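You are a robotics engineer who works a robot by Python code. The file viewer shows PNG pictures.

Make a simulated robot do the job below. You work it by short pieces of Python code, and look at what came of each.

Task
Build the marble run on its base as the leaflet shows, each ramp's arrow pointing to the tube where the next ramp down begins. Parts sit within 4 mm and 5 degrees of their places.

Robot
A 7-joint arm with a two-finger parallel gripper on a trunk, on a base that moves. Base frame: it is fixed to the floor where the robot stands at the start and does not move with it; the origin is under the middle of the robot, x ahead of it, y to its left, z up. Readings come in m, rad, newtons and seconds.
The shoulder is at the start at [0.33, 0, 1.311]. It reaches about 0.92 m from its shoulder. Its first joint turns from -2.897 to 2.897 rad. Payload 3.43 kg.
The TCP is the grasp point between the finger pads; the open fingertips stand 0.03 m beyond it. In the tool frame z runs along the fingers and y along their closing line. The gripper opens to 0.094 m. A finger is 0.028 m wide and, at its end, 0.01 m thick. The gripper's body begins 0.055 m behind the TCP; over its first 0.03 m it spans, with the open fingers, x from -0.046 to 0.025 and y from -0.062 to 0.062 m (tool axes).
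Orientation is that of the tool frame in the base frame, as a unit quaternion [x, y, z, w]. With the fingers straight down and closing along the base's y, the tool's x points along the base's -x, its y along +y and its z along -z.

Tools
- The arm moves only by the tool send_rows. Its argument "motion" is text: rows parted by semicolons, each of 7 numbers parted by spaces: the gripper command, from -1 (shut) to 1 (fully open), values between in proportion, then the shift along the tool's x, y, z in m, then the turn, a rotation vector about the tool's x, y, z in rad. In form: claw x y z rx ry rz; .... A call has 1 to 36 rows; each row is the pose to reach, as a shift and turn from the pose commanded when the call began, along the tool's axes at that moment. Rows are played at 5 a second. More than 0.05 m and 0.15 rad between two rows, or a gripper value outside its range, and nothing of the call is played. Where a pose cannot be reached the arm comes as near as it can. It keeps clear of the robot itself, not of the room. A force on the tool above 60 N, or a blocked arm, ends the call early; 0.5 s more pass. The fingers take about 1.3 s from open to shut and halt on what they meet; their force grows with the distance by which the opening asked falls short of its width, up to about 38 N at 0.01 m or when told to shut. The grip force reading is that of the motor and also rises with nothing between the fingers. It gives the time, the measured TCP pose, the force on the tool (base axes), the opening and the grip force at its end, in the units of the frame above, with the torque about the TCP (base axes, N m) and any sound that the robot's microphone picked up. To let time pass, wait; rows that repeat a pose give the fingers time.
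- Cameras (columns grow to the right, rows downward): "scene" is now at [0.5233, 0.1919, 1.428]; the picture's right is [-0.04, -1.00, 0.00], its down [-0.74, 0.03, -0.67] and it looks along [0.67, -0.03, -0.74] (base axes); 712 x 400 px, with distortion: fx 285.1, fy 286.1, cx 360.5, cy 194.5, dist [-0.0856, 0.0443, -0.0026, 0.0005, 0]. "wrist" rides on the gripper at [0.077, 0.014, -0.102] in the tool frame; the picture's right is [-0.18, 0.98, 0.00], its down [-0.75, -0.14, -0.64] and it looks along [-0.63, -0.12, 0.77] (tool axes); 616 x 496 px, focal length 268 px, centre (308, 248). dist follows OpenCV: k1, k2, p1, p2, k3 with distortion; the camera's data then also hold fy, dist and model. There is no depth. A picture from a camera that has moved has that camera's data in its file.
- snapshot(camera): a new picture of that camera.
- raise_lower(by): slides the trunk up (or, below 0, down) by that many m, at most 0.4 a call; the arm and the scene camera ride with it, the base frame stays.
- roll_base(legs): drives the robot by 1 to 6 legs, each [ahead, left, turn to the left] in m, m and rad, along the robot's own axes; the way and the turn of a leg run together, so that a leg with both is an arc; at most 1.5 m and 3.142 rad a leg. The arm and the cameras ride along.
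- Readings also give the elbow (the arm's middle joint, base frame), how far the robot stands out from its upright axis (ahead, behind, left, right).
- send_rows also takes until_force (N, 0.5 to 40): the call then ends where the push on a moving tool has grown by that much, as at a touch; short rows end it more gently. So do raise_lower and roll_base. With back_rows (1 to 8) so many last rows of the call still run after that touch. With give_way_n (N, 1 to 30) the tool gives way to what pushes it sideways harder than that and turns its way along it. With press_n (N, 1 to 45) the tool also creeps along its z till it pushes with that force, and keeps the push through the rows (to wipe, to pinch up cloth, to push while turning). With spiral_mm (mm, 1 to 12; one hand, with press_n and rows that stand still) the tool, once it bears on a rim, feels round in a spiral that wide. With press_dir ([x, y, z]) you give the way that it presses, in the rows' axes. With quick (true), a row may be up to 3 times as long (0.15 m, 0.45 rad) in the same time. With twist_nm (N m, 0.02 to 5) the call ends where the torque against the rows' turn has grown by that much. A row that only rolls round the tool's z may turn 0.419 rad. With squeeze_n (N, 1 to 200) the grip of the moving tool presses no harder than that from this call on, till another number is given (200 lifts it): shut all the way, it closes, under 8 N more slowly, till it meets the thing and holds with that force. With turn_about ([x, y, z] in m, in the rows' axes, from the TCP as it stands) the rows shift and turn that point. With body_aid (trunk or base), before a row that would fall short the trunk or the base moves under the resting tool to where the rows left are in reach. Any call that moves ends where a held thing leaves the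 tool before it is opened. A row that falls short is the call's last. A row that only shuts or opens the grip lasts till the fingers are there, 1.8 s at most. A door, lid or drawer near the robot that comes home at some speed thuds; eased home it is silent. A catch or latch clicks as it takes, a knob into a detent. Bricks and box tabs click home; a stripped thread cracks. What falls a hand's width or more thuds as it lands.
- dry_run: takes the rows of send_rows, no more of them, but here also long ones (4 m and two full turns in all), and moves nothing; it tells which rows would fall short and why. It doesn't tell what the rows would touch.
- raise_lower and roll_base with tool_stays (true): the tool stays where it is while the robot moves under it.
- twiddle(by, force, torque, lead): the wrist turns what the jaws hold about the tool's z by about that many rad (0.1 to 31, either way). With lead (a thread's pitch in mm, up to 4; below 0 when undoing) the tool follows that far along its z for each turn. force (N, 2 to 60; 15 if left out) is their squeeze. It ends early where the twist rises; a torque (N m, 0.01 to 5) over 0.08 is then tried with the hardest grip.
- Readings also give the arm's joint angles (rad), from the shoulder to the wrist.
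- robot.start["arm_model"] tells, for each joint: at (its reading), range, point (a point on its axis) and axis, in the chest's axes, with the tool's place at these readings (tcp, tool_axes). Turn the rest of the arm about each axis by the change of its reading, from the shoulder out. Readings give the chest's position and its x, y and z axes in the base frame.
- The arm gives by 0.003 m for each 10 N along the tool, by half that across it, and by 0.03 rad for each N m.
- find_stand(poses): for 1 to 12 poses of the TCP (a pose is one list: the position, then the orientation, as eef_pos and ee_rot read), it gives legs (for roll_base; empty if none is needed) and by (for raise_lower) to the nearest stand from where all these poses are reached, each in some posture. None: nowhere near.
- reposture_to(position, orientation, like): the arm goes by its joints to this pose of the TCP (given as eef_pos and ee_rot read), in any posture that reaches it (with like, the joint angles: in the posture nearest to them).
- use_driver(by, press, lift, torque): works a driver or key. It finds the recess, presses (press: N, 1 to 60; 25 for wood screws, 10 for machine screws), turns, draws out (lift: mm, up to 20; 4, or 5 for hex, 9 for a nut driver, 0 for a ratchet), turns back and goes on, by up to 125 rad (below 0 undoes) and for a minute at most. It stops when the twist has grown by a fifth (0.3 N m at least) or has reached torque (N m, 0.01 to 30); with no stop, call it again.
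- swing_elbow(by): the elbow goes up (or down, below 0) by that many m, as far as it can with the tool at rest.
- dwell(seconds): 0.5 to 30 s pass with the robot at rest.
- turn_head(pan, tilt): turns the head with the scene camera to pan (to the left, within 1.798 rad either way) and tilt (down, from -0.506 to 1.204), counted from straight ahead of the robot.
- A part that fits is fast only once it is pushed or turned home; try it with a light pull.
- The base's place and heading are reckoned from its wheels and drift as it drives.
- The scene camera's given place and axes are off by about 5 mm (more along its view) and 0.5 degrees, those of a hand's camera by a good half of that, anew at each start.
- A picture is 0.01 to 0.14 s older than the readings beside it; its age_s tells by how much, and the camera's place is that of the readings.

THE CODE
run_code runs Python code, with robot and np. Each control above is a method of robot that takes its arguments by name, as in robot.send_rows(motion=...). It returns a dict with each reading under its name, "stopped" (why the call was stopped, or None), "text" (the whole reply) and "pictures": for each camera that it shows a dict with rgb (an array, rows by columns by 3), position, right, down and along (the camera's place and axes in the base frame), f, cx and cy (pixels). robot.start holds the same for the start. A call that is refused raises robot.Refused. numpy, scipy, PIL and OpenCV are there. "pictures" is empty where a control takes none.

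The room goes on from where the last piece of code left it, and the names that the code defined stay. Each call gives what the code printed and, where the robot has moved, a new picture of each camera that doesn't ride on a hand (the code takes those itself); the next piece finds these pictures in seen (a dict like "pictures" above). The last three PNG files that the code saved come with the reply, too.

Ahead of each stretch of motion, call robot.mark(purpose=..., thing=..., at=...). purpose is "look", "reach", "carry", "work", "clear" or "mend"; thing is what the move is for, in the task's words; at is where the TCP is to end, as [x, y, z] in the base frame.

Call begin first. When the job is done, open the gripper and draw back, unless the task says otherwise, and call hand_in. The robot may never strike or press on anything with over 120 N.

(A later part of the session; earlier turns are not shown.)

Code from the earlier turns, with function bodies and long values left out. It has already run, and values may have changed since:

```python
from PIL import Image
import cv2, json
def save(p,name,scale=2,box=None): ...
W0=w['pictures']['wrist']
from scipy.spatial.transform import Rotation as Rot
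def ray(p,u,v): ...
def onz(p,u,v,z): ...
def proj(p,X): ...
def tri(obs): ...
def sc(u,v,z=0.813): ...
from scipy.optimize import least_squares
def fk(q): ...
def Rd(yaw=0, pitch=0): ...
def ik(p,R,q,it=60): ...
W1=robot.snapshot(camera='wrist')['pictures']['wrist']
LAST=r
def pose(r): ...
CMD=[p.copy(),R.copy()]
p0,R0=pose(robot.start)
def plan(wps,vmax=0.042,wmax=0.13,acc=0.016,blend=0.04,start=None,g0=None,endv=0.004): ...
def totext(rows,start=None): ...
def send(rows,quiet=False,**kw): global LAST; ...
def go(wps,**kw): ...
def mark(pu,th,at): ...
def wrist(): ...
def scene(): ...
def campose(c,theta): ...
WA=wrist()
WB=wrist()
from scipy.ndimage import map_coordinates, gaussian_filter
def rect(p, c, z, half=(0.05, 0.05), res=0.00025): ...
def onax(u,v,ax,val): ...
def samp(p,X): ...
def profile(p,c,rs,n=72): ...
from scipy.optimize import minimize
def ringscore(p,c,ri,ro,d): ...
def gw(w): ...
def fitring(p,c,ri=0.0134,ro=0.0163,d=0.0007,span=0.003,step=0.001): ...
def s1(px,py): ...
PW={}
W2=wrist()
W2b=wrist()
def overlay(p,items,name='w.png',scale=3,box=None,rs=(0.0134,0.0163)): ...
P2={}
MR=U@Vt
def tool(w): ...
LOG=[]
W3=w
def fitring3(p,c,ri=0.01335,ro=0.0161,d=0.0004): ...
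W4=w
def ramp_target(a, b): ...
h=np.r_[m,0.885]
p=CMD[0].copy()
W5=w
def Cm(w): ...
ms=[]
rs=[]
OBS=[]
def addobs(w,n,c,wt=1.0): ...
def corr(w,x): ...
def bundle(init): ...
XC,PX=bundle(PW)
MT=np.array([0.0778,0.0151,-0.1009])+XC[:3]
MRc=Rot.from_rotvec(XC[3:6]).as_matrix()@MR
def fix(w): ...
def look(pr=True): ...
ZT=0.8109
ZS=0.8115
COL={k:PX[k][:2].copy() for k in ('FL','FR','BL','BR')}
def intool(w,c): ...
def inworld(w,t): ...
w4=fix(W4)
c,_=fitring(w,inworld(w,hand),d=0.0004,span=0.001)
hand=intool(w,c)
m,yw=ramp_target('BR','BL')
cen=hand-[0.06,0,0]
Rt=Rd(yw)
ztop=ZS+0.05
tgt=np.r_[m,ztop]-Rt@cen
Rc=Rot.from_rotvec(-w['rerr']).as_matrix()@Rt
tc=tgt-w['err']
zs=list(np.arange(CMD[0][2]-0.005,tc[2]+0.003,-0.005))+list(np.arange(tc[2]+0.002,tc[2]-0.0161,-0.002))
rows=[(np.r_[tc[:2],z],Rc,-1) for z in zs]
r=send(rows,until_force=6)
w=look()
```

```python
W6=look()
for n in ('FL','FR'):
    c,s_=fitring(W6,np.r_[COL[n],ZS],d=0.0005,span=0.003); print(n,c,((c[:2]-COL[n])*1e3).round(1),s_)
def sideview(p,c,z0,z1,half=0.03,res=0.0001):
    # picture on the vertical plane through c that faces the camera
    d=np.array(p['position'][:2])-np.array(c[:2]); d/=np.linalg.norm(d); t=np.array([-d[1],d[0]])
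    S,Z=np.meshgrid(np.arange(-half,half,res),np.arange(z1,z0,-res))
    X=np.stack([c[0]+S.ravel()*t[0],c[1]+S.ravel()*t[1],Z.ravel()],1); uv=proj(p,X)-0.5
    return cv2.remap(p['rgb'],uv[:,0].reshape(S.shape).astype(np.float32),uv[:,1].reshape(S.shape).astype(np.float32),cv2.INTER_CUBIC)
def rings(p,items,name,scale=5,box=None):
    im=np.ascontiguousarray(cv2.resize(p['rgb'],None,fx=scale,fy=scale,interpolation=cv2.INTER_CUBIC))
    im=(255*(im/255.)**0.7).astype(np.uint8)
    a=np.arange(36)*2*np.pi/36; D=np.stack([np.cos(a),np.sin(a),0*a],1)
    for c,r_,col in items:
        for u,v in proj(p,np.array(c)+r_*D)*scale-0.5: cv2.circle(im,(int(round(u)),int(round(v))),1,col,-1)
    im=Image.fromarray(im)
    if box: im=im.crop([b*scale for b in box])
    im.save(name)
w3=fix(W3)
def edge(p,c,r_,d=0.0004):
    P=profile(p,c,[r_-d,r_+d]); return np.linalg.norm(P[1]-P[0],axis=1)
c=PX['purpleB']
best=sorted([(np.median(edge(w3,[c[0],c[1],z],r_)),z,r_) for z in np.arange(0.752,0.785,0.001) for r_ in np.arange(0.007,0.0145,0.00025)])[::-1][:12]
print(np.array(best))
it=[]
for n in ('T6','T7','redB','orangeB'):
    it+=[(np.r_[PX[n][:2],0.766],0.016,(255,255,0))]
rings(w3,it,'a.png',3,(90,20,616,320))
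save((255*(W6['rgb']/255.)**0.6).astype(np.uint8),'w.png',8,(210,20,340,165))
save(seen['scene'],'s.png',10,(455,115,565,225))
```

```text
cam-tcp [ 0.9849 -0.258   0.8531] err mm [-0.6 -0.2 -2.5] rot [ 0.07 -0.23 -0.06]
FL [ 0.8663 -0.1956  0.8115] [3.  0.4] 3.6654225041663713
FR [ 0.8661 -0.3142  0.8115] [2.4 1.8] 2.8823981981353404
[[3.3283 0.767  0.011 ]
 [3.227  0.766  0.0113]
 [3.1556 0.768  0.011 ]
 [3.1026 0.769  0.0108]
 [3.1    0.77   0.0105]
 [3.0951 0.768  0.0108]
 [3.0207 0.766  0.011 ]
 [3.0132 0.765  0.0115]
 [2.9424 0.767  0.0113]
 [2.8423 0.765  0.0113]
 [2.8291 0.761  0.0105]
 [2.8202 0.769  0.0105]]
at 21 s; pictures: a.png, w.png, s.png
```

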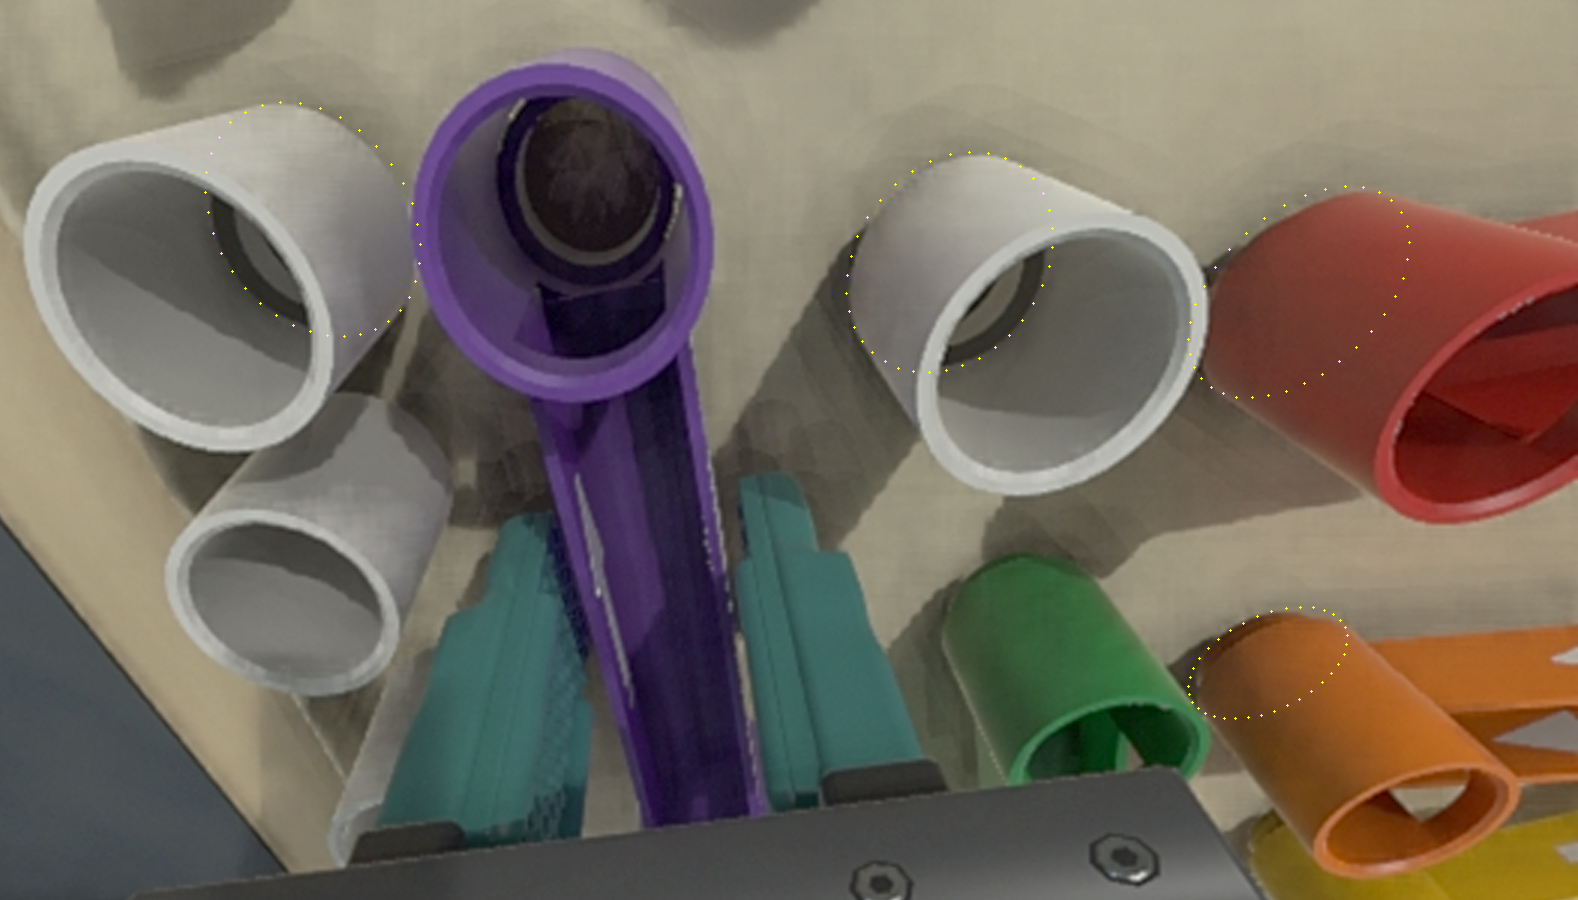

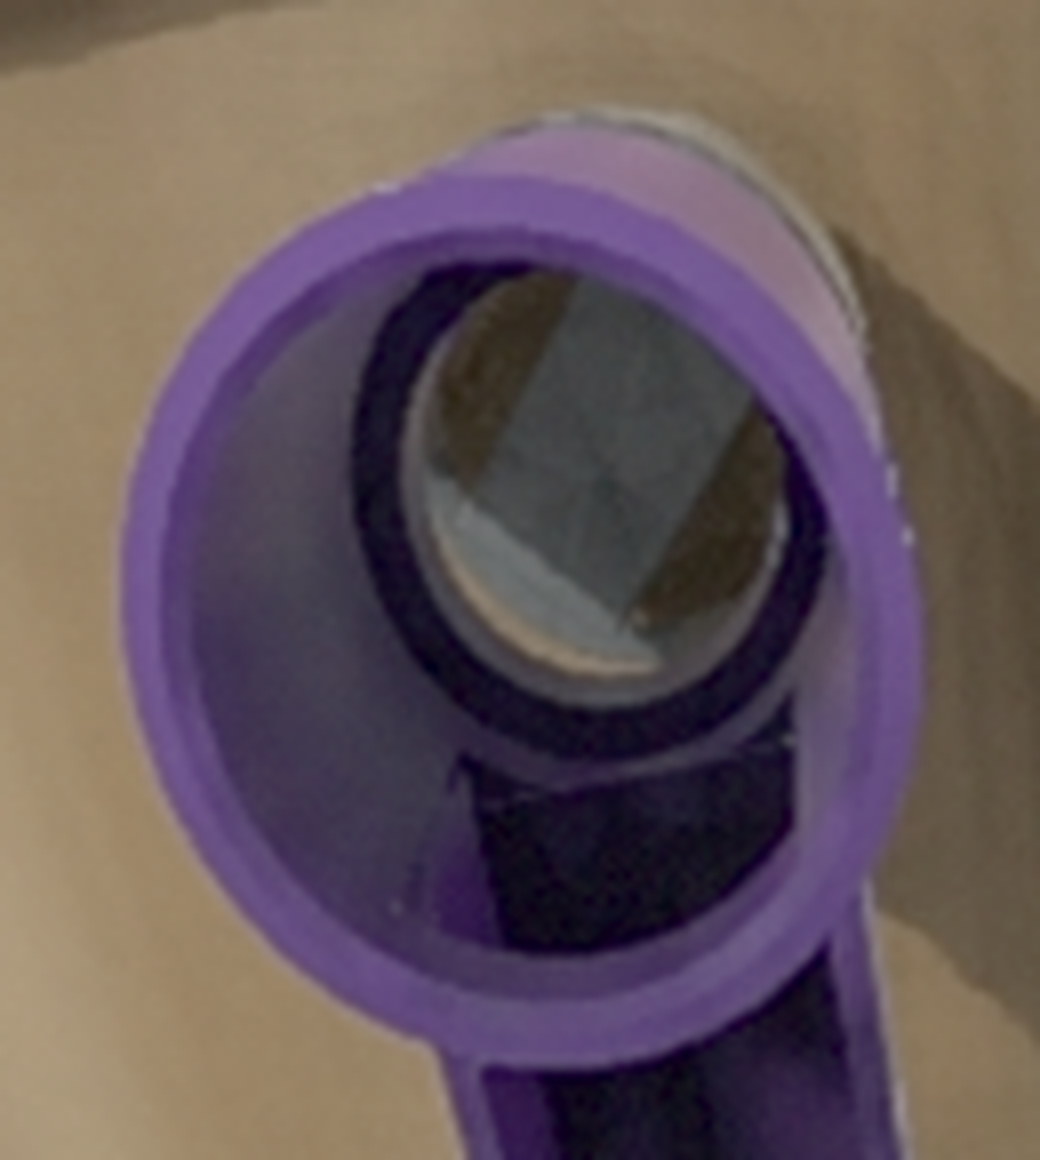

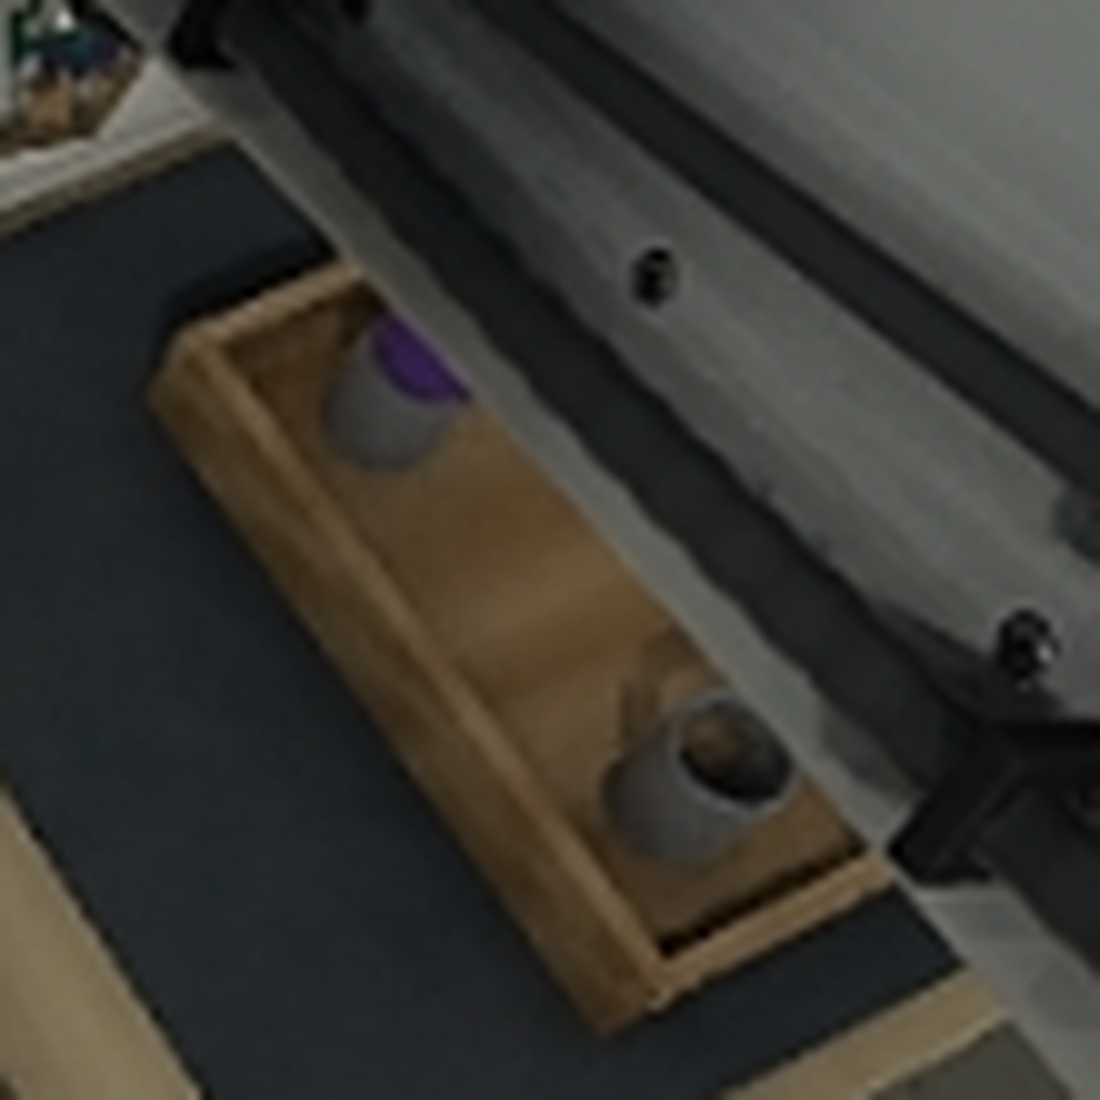

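```python
w5=fix(W5); w6=W6; w1=fix(W1)
for nm,w_ in (('w5',w5),('w6',w6)):
    for n in ('FL','FR'):
        c,s_=fitring(w_,np.r_[COL[n],ZS],d=0.0005,span=0.003); print(nm,n,c,fitring3(w_,c))
def pair(a,b,c,z,half,res):
    A=rect(a,c,z,half,res);B=rect(b,c,z,half,res); o=np.stack([A.mean(2),B.mean(2),B.mean(2)],2); return (255*(o/255)**0.7).astype(np.uint8)
Image.fromarray(pair(w5,w6,(0.96,-0.255),0.7905,(0.16,0.14),0.00025)).save('a.png')
Image.fromarray(pair(w5,w6,(0.96,-0.255),0.760,(0.16,0.14),0.00025)).save('b.png')
A=seen['scene']['rgb']; print(LAST['text'])
```

```text
w5 FL [ 0.8633 -0.196   0.8115] (array([ 0.8636, -0.1959,  0.812 ]), np.float64(3.5636304131113254))
w5 FR [ 0.8637 -0.3159  0.8115] (array([ 0.863 , -0.3167,  0.8103]), np.float64(2.763141286634734))
w6 FL [ 0.8663 -0.1956  0.8115] (array([ 0.8654, -0.1957,  0.8106]), np.float64(3.5190557875294823))
w6 FR [ 0.8661 -0.3142  0.8115] (array([ 0.8621, -0.3185,  0.8065]), np.float64(2.806639127256549))
time_s: 20.6
eef_pos: [0.9855, -0.2578, 0.8556]
ee_rot: [0.706, 0.709, -0.001, -0.005]
contact_force: [0.1, 2.0, -0.4]
wrist_torque: [0.1, 0.06, -0.04]
width: 0.0223
grip_force: 37.7
joint angles: [0.07, 1.25, 1.855, 1.267, -1.337, -1.222, 0.148]
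elbow: [0.9669, 0.0455, 1.1823]
joints allow a turn about the tool's z of: [2.793, -3.665]
trunk travel left (down, up): [-0.506, 0.104]
robot x, y, heading: [0.2922, 0.1018, 0.016]
stands out: [0.798, 0.45, 0.325, 0.412]
chest position: [0.6218, 0.1052, 1.3105]
chest axes: [[1.0, 0.0063, -0.0002], [-0.0063, 1.0, 0.0], [0.0002, 0.0, 1.0]]
head pan, tilt: [-0.449, 1.15]
stopped in row 10: the force on the tool changed by as much as was asked; the commanded pose now lies on the row's line, as far along as the tool got
at 21 s; pictures: a.png, b.png
```

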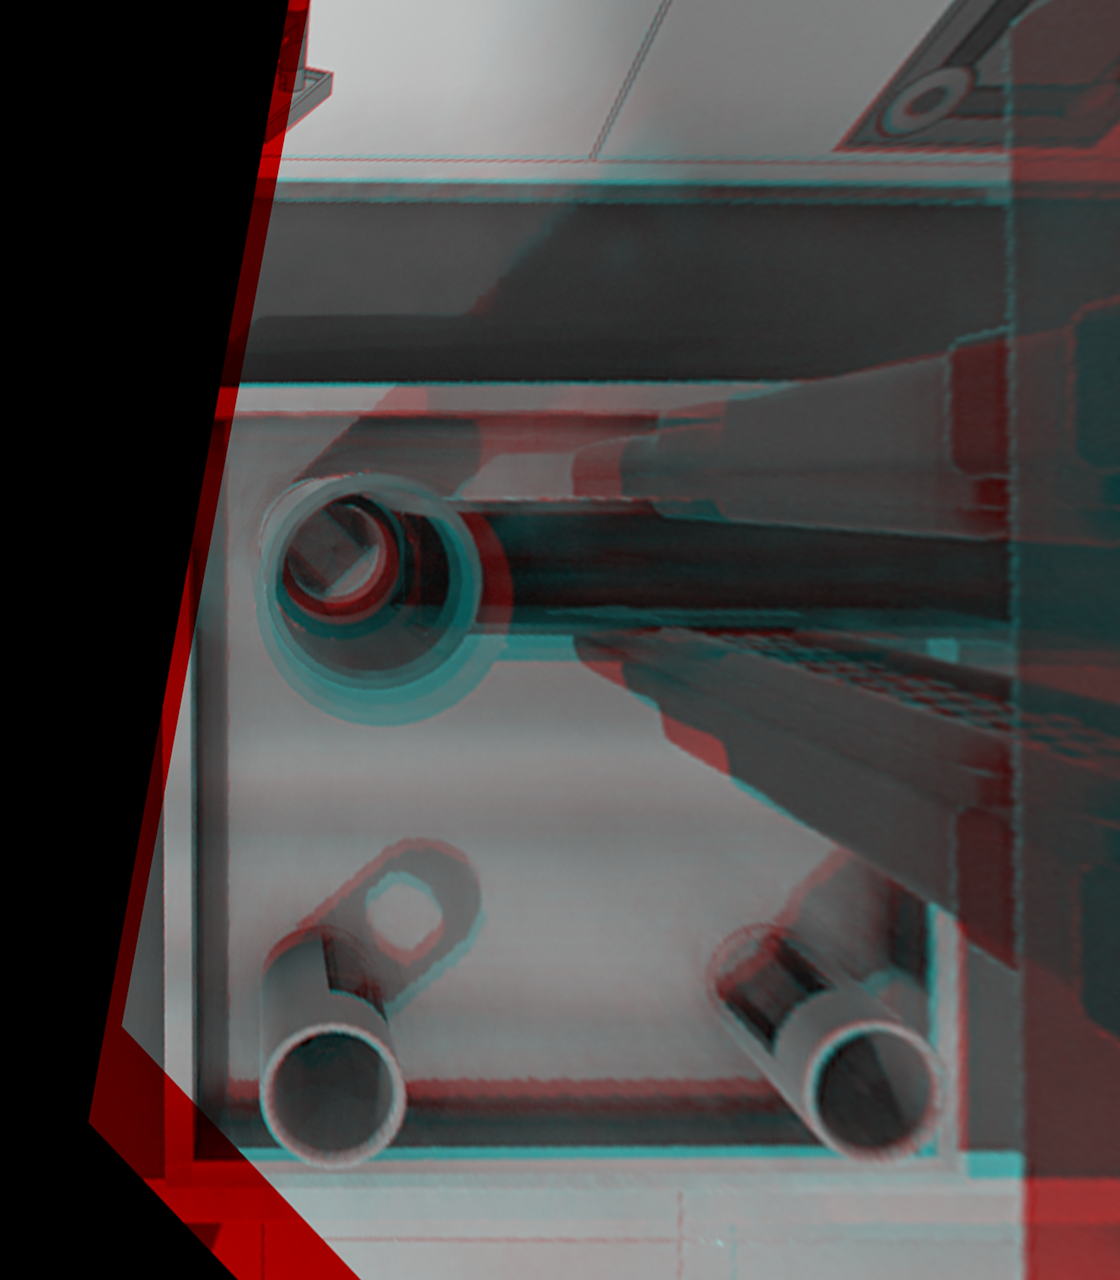

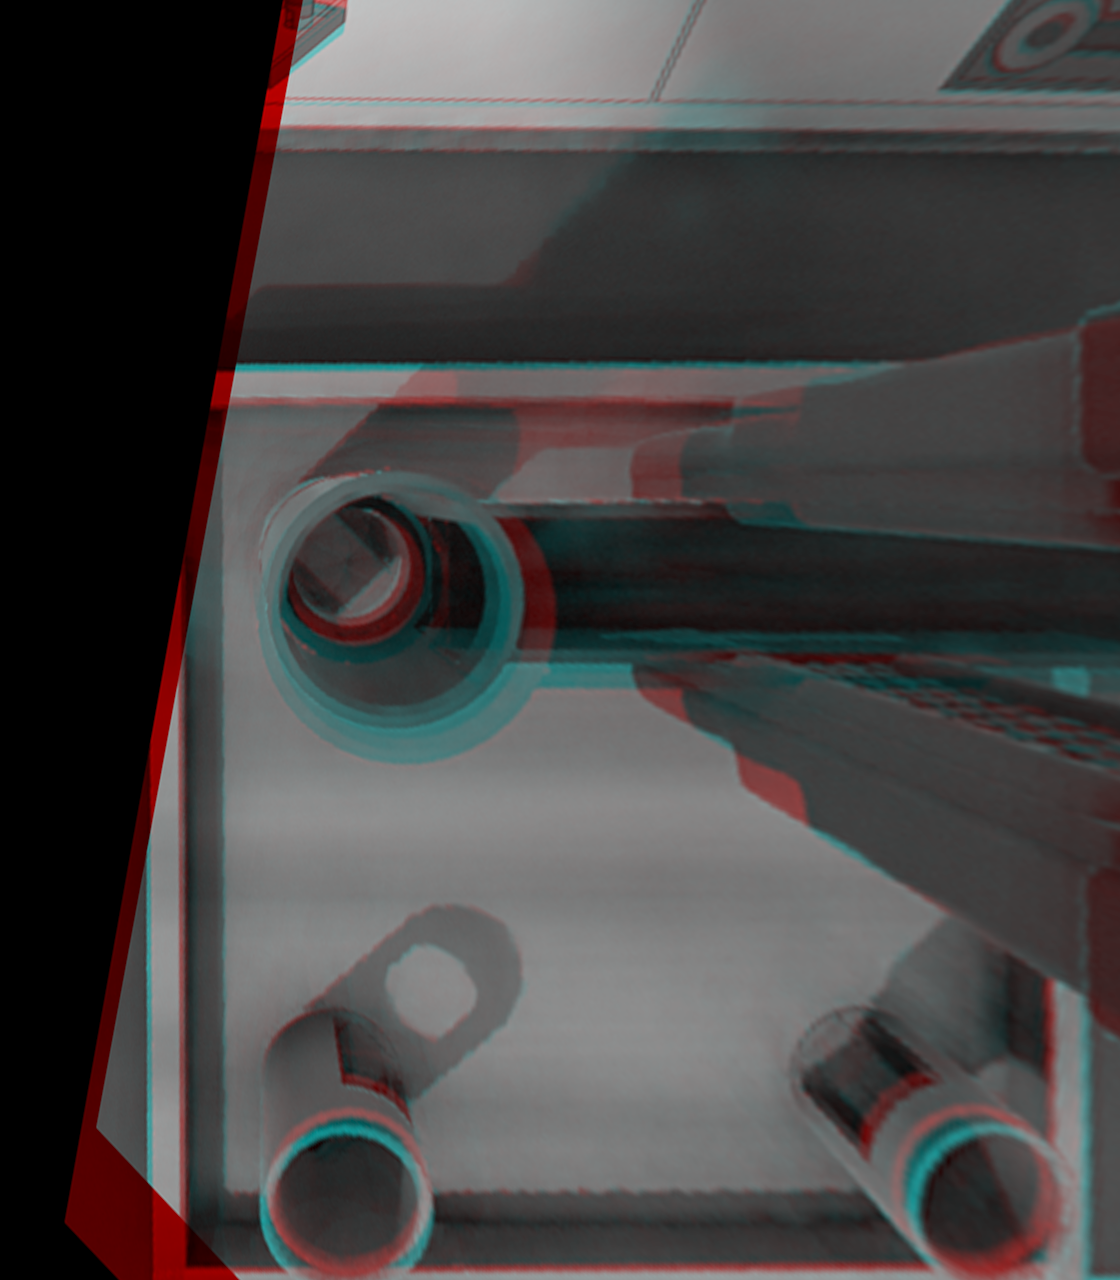

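```python
wa,wb=fix(WA),fix(WB)
def rectp(p,O,U,V,us,vs):
    A,B=np.meshgrid(us,vs); X=O+A.ravel()[:,None]*U+B.ravel()[:,None]*V; uv=proj(p,X)-0.5
    g=cv2.cvtColor(p['rgb'],cv2.COLOR_RGB2GRAY).astype(np.float32)
    return cv2.remap(g,uv[:,0].reshape(A.shape).astype(np.float32),uv[:,1].reshape(A.shape).astype(np.float32),cv2.INTER_CUBIC)
def hp(a): return gaussian_filter(a,1.5)-gaussian_filter(a,12)
def shift(a,b,m=30):
    a=hp(a);b=hp(b); r=cv2.matchTemplate(b,a[m:-m,m:-m],cv2.TM_CCOEFF_NORMED); j,i=np.unravel_index(r.argmax(),r.shape); return i-m,j-m,round(float(r.max()),2)
def leaf(x0,t): 
    t=np.radians(t); return np.array([x0,0,0.768]),np.array([0,-1.,0]),np.array([np.sin(t),0,np.cos(t)])
res=0.0002
for x0 in (1.078,1.081,1.084,1.087):
  for t in (25,27):
    O,U,V=leaf(x0,t)
    print(x0,t,[shift(rectp(a,O,U,V,np.arange(u0,u1,res),np.arange(v0,v1,res)),rectp(b,O,U,V,np.arange(u0,u1,res),np.arange(v0,v1,res))) for a,b,(u0,u1,v0,v1) in ((wb,w5,(0.27,0.34,0.08,0.13)),(wb,w6,(0.27,0.34,0.08,0.13)),(wb,wa,(0.1,0.2,0.17,0.25)))])
```

```text
1.078 25 [(np.int64(20), np.int64(-8), 0.19), (np.int64(-8), np.int64(-19), 0.16), (np.int64(22), np.int64(-27), 0.07)]
1.078 27 [(np.int64(4), np.int64(-6), 0.2), (np.int64(0), np.int64(-17), 0.18), (np.int64(20), np.int64(15), 0.08)]
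1.081 25 [(np.int64(27), np.int64(-8), 0.2), (np.int64(-1), np.int64(-18), 0.17), (np.int64(25), np.int64(23), 0.07)]
1.081 27 [(np.int64(-30), np.int64(-7), 0.86), (np.int64(-30), np.int64(-16), 0.41), (np.int64(17), np.int64(30), 0.2)]
1.084 25 [(np.int64(-30), np.int64(-7), 0.73), (np.int64(-30), np.int64(-17), 0.29), (np.int64(22), np.int64(18), 0.07)]
1.084 27 [(np.int64(-25), np.int64(-7), 0.87), (np.int64(-27), np.int64(-15), 0.67), (np.int64(15), np.int64(30), 0.42)]
1.087 25 [(np.int64(-26), np.int64(-7), 0.81), (np.int64(-28), np.int64(-15), 0.62), (np.int64(19), np.int64(30), 0.09)]
1.087 27 [(np.int64(-18), np.int64(-7), 0.81), (np.int64(-20), np.int64(-13), 0.6), (np.int64(12), np.int64(26), 0.44)]
at 21 s; pictures: none, as the robot has not moved
```

```python
def leaf3(x):
    t=np.radians(x[1]); Rz=Rot.from_euler('z',x[2],degrees=True).as_matrix()
    return np.array([x[0]/1e3,-0.28,0.768]),Rz@np.array([0,-1.,0]),Rz@np.array([np.sin(t),0,np.cos(t)])
def ncc(a,b,box,x,res=0.0005,s=2):
    O,U,V=leaf3(x); us=np.arange(box[0],box[1],res); vs=np.arange(box[2],box[3],res)
    A=rectp(a,O,U,V,us,vs);B=rectp(b,O,U,V,us,vs); A=gaussian_filter(A,s)-gaussian_filter(A,12); B=gaussian_filter(B,s)-gaussian_filter(B,12)
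    return (A*B).sum()/np.sqrt((A*A).sum()*(B*B).sum())
prs=[(wb,w5,(-0.01,0.06,0.08,0.13)),(wb,wa,(-0.08,0.02,0.18,0.26)),(wb,w1,(-0.17,-0.02,0.07,0.16))]
best=None
for x0 in (1088,1094,1100):
    o=minimize(lambda x:-sum(ncc(a,b,bx,x) for a,b,bx in prs),[x0,27,0],method='Nelder-Mead',options=dict(initial_simplex=np.array([x0,27,0])+np.vstack([np.zeros(3),np.diag([2,1,0.5])]),xatol=0.05,fatol=1e-3)); print(o.x,o.fun)
    if best is None or o.fun<best.fun: best=o
O,U,V=leaf3(best.x); res=0.0002
for a,b,bx in prs+[(wb,w6,(-0.01,0.06,0.08,0.13)),(w5,w6,(-0.01,0.06,0.08,0.13)),(w5,w6,(0.06,0.13,0.01,0.06)),(w5,w6,(-0.15,-0.09,0.005,0.05))]:
    us=np.arange(bx[0],bx[1],res); vs=np.arange(bx[2],bx[3],res); print(shift(rectp(a,O,U,V,us,vs),rectp(b,O,U,V,us,vs)))
```

```text
[1091.1598   29.5798   -0.5198] -2.1697745323181152
[1091.0368   29.6224   -0.5053] -2.1696667671203613
[1091.139    29.5905   -0.5085] -2.1698851585388184
(np.int64(-1), np.int64(-7), 0.62)
(np.int64(3), np.int64(-1), 0.92)
(np.int64(0), np.int64(-3), 0.8)
(np.int64(-1), np.int64(-10), 0.3)
(np.int64(-1), np.int64(-2), 0.13)
(np.int64(-3), np.int64(0), 0.51)
(np.int64(25), np.int64(-1), 0.94)
at 21 s; pictures: none, as the robot has not moved
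```

```python
mark('work','purple ramp',np.r_[m,0.852])
CMD[0]=np.r_[tc[:2],W6['T'][0][2]+0.001]; CMD[1]=Rc.copy()
c0,R0_=CMD[0].copy(),CMD[1].copy()
r=send([(c0,R0_,-1)]*5,press_n=18); print(r['text'])
W7=look(); w=W7; print('top z',inworld(w,hand),w['age_s'],W6['age_s'])
for n in ('FL','FR'):
    c,s_=fitring(w,np.r_[COL[n],ZS],d=0.0005,span=0.003); print(n,c,((c[:2]-COL[n])*1e3).round(1),s_)
print(intool(w,fitring3(w,inworld(w,hand))[0]))
save(w,'w.png',2)
```

```text
n 5 t 21.8 pos [ 0.984  -0.2579  0.8505] err mm [-0.4  0.4 -3.6] rot [-0.16  0.15  0.14] F [-3.3, 6.6, 18.1] w 0.0223 gf 38.4 stop None
    ['mean force: [-2.18, 5.02, 12.75]', "joints allow a turn about the tool's z of: [2.793, -3.665]"]
time_s: 21.8
eef_pos: [0.984, -0.2579, 0.8505]
ee_rot: [0.706, 0.708, -0.002, -0.001]
contact_force: [-3.3, 6.6, 18.1]
mean force: [-2.18, 5.02, 12.75]
wrist_torque: [0.15, -0.08, -0.05]
width: 0.0223
grip_force: 38.4
joint angles: [0.068, 1.237, 1.854, 1.257, -1.326, -1.211, 0.157]
elbow: [0.9673, 0.0467, 1.1784]
joints allow a turn about the tool's z of: [2.793, -3.665]
trunk travel left (down, up): [-0.506, 0.104]
robot x, y, heading: [0.2921, 0.1018, 0.016]
stands out: [0.799, 0.45, 0.325, 0.411]
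chest position: [0.6218, 0.1059, 1.31]
chest axes: [[1.0, 0.0063, 0.0003], [-0.0063, 1.0, -0.0003], [-0.0003, 0.0003, 1.0]]
head pan, tilt: [-0.449, 1.15]
  cam-tcp [ 0.9836 -0.2587  0.8492] err mm [-0.4 -0.8 -1.3] rot [-0.01 -0.04  0.03]
top z [ 0.9837 -0.197   0.8527] 0.038 0.037
FL [ 0.8642 -0.1969  0.8115] [ 0.9 -0.9] 3.7128617559291386
FR [ 0.8643 -0.316   0.8115] [ 0.6 -0.1] 2.9537667124960647
[ 0.0616  0.0001 -0.0031]
at 22 s; pictures: scene, w.png
```

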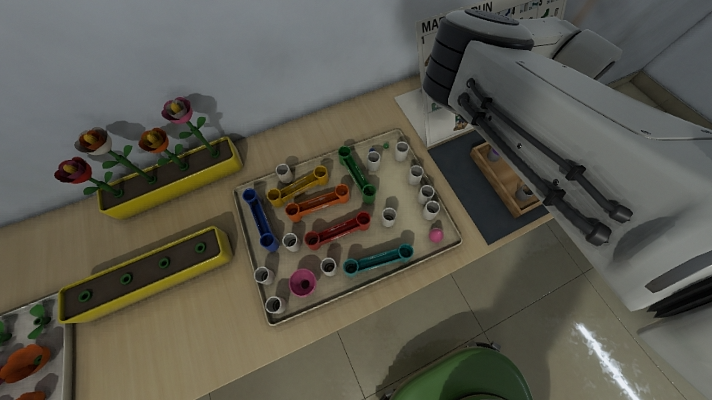

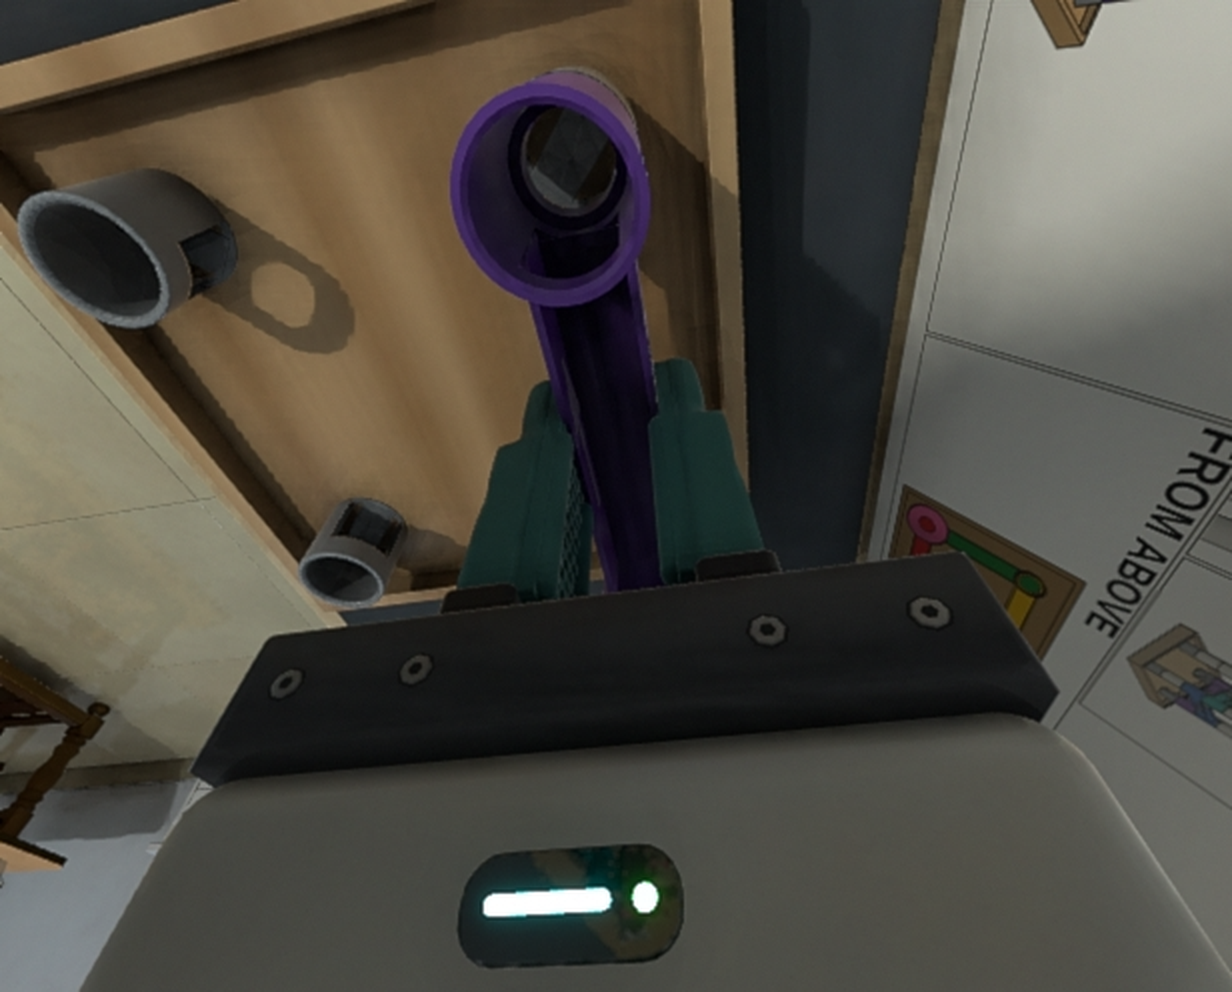

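```python
r=send([(CMD[0],CMD[1],-1)]*4,press_n=30)
W8=look(); w=W8; print('top z',inworld(w,hand))
for n in ('FL','FR'):
    c,s_=fitring(w,np.r_[COL[n],ZS],d=0.0005,span=0.003); print(n,c,((c[:2]-COL[n])*1e3).round(1),s_)
print(intool(w,fitring3(w,inworld(w,hand))[0]))
o=np.stack([W7['rgb'].mean(2),W8['rgb'].mean(2),W8['rgb'].mean(2)],2); save((255*(o/255)**0.7).astype(np.uint8),'w.png',2.5,(0,0,616,330))
```

```text
n 4 t 22.8 pos [ 0.984  -0.2579  0.8505] err mm [0. 0. 0.] rot [ 0.08  0.08 -0.  ] F [-4.1, 8.5, 30.8] w 0.0223 gf 37.6 stop None
    ['mean force: [-3.84, 7.19, 27.01]', "joints allow a turn about the tool's z of: [2.793, -3.665]"]
  cam-tcp [ 0.9836 -0.2588  0.8492] err mm [-0.4 -0.9 -1.3] rot [-0.09 -0.09  0.02]
top z [ 0.9837 -0.1971  0.8527]
FL [ 0.8642 -0.197   0.8115] [ 0.9 -1. ] 3.748978454052864
FR [ 0.8643 -0.3161  0.8115] [ 0.5 -0.2] 2.9798429902119627
[ 0.0616  0.0001 -0.0031]
at 23 s; pictures: scene, w.png
```

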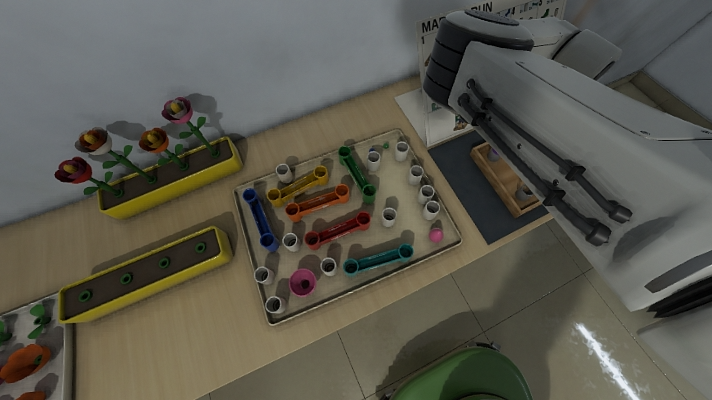

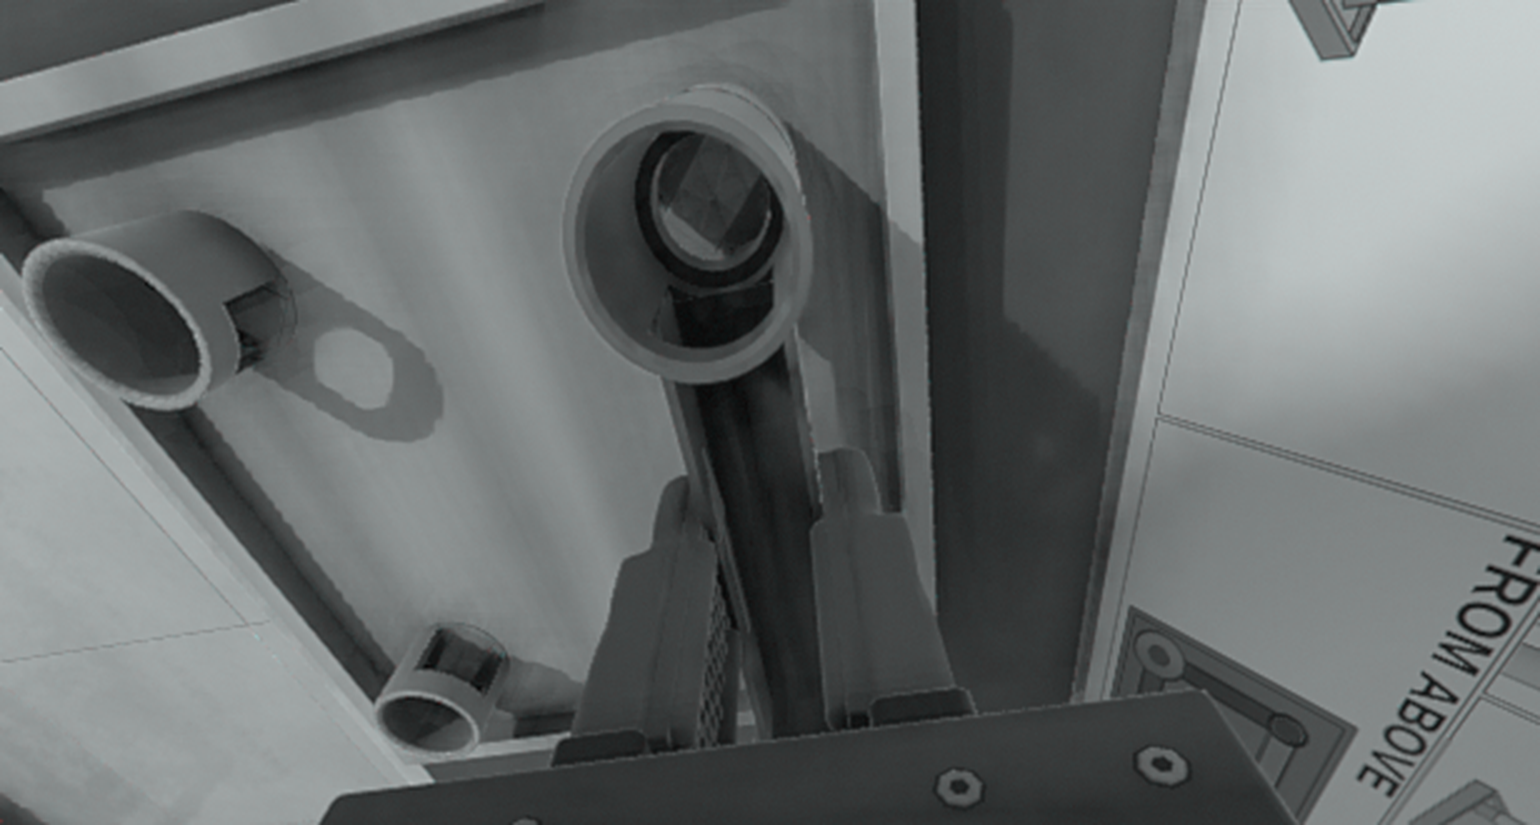

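```python
r=send([(CMD[0]+[0,0,0.0015],CMD[1],-1)]*2)
w=look()
```

```text
n 2 t 23.3 pos [ 0.9841 -0.2579  0.8505] err mm [ 0.1  0.  -1.5] rot [0. 0. 0.] F [-3.4, 6.4, 27.0] w 0.0223 gf 38.3 stop None
    ["joints allow a turn about the tool's z of: [2.793, -3.665]"]
  cam-tcp [ 0.9837 -0.2588  0.8492] err mm [-0.3 -0.9 -2.8] rot [-0.09 -0.1   0.02]
at 23 s; pictures: scene
```

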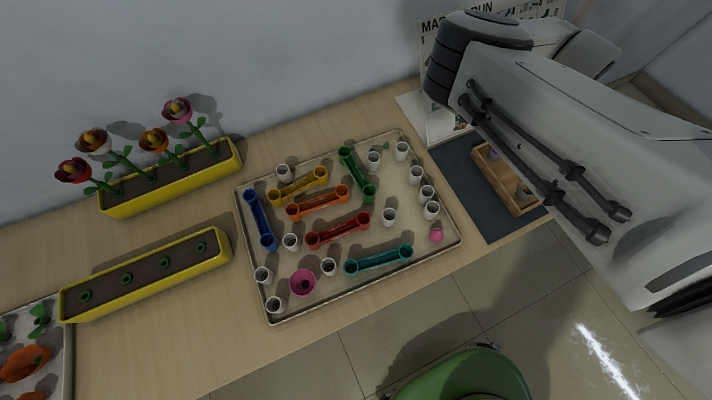

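```python
c=CMD[0].copy()
r=send([(c+[0,0,0.005],CMD[1],-1),(c+[0,0,0.009],CMD[1],-1),(c+[0,0,0.009],CMD[1],-1),(c+[0,0,0.009],CMD[1],-1)])
w=look(); print('top z',inworld(w,hand))
for n in ('FL','FR'):
    c,s_=fitring(w,np.r_[COL[n],ZS],d=0.0005,span=0.003); print(n,c,((c[:2]-COL[n])*1e3).round(1),s_)
o=np.stack([W8['rgb'].mean(2),w['rgb'].mean(2),w['rgb'].mean(2)],2); save((255*(o/255)**0.7).astype(np.uint8),'w.png',2,(0,0,616,330))
```

```text
n 4 t 24.2 pos [ 0.9841 -0.258   0.8506] err mm [  0.1  -0.1 -10.4] rot [-0.16 -0.   -0.08] F [-0.7, 2.2, 4.7] w 0.0223 gf 38.4 stop None
    ['mean force: [-0.96, 2.58, 4.74]', "joints allow a turn about the tool's z of: [2.793, -3.665]"]
  cam-tcp [ 0.9841 -0.2572  0.8506] err mm [  0.1   0.7 -10.4] rot [-0.18 -0.08 -0.12]
top z [ 0.9844 -0.1955  0.8541]
FL [ 0.8638 -0.1953  0.8115] [0.6 0.7] 3.7943965413561926
FR [ 0.8634 -0.3156  0.8115] [-0.3  0.3] 2.9958793843198466
at 24 s; pictures: scene, w.png
```

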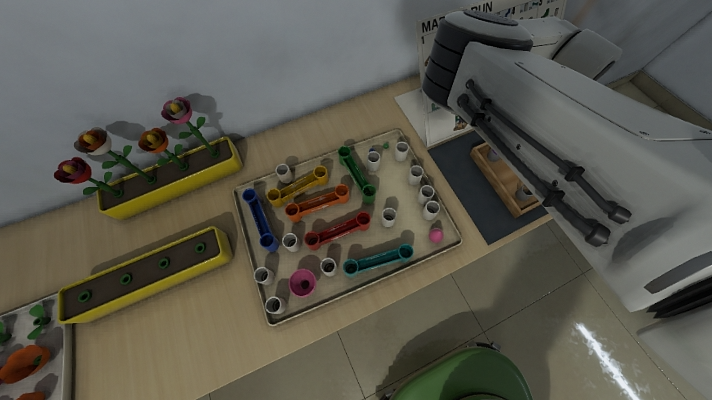

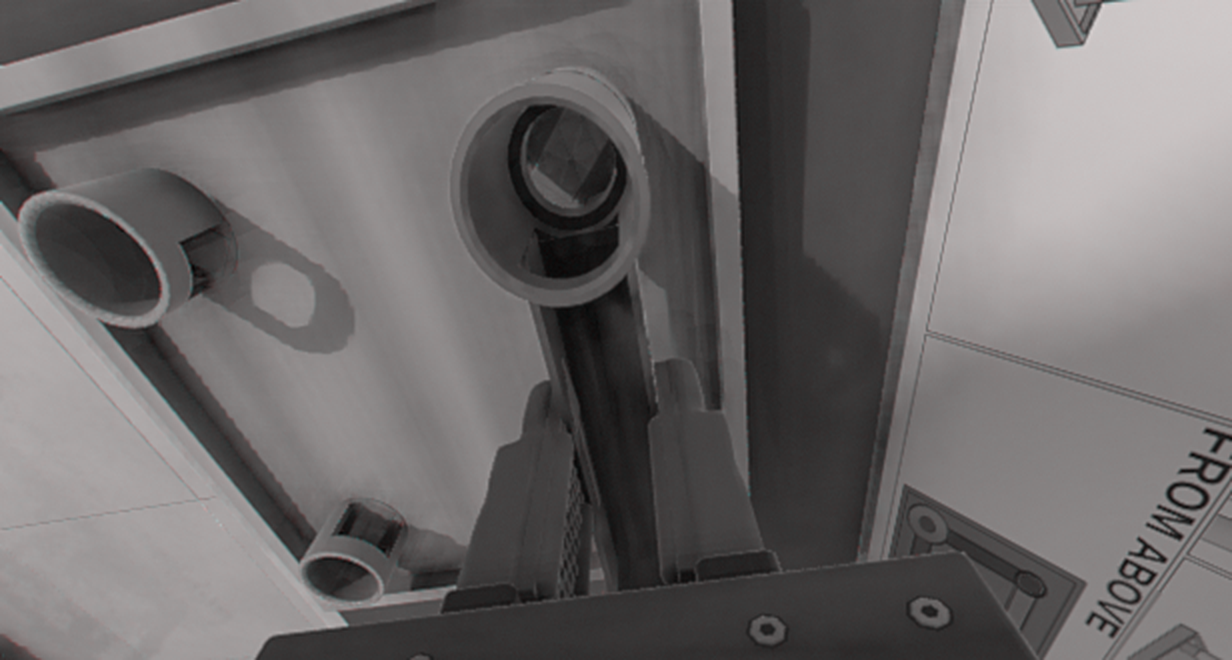

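```python
c=CMD[0].copy()
r=send([(c+[0,0,0.003],CMD[1],-1)]*3)
w=look(); print('top z',inworld(w,hand))
o=np.stack([W8['rgb'].mean(2),w['rgb'].mean(2),w['rgb'].mean(2)],2); save((255*(o/255)**0.7).astype(np.uint8),'w.png',2,(0,0,616,330))
```

```text
n 3 t 24.9 pos [ 0.9857 -0.2585  0.8509] err mm [  1.7  -0.6 -13.1] rot [-0.   -0.   -0.08] F [-0.5, 0.0, 0.3] w 0.0223 gf 38.0 stop None
    ['mean force: [-0.03, 0.63, -0.45]', "joints allow a turn about the tool's z of: [2.793, -3.665]"]
  cam-tcp [ 0.9832 -0.259   0.8516] err mm [ -0.8  -1.1 -12.4] rot [ 0.03  0.09 -0.16]
top z [ 0.9835 -0.1973  0.8553]
at 25 s; pictures: scene, w.png
```

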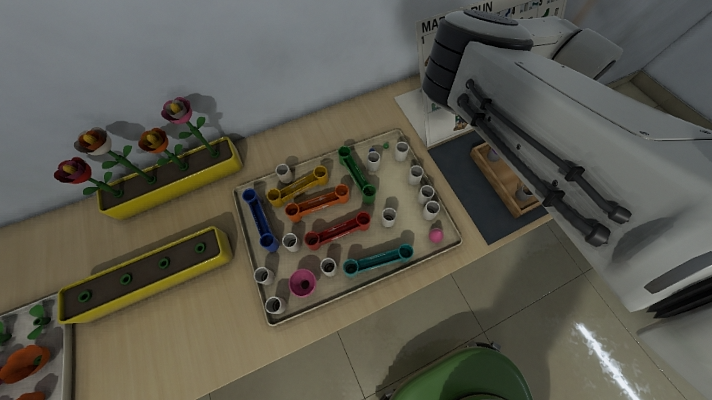

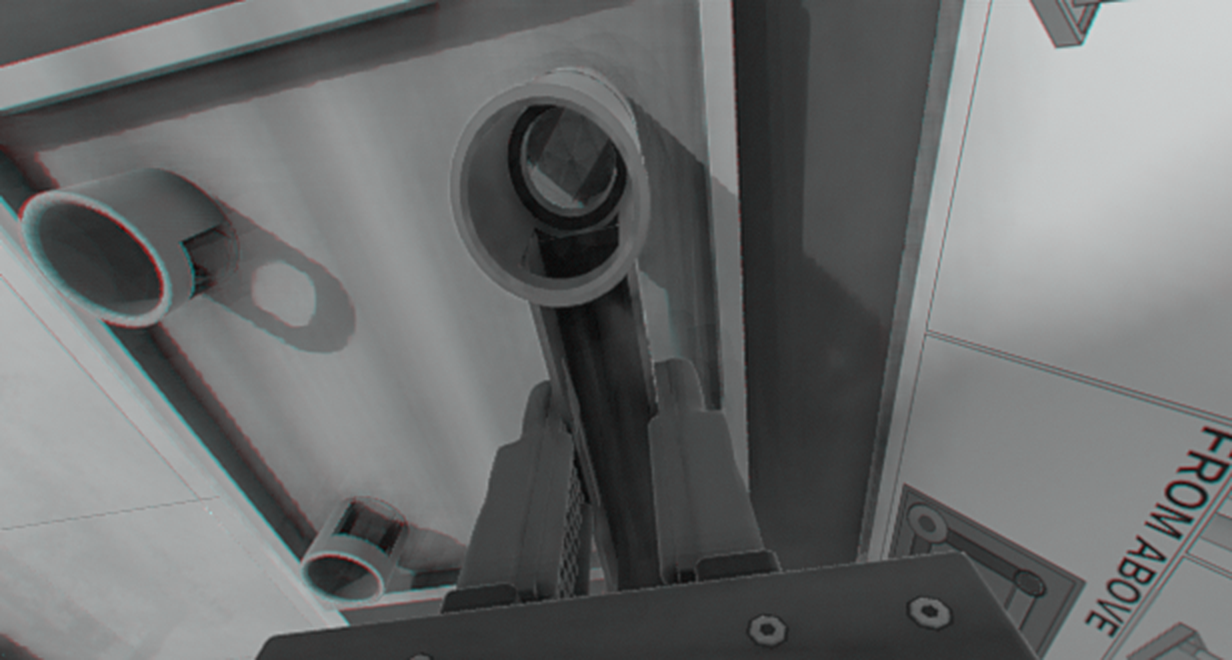

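```python
c=CMD[0].copy()
r=send([(c+[0,0,0.002],CMD[1],-1)]*3)
w=look(); print('top z',inworld(w,hand))
for n in ('FL','FR'):
    c,s_=fitring(w,np.r_[COL[n],ZS],d=0.0005,span=0.003); print(n,c,((c[:2]-COL[n])*1e3).round(1),s_,intool(w,c))
o=np.stack([W8['rgb'].mean(2),w['rgb'].mean(2),w['rgb'].mean(2)],2); save((255*(o/255)**0.7).astype(np.uint8),'w.png',2,(0,0,616,330))
```

```text
n 3 t 25.6 pos [ 0.9858 -0.2588  0.8541] err mm [  1.8  -0.9 -11.9] rot [-0.   -0.   -0.08] F [0.8, -0.7, -0.2] w 0.0223 gf 38.1 stop None
    ['mean force: [-0.34, 0.07, -0.07]', "joints allow a turn about the tool's z of: [2.793, -3.665]"]
  cam-tcp [ 0.9848 -0.259   0.8536] err mm [  0.8  -1.1 -12.4] rot [-0.04 -0.04 -0.11]
top z [ 0.985  -0.1973  0.8572]
FL [ 0.8646 -0.197   0.8115] [ 1.4 -1. ] 3.7841894985100777 [ 0.0621 -0.1199  0.0427]
FR [ 0.8644 -0.317   0.8115] [ 0.7 -1. ] 2.9594335417669964 [-0.0579 -0.1202  0.0428]
at 26 s; pictures: scene, w.png
```

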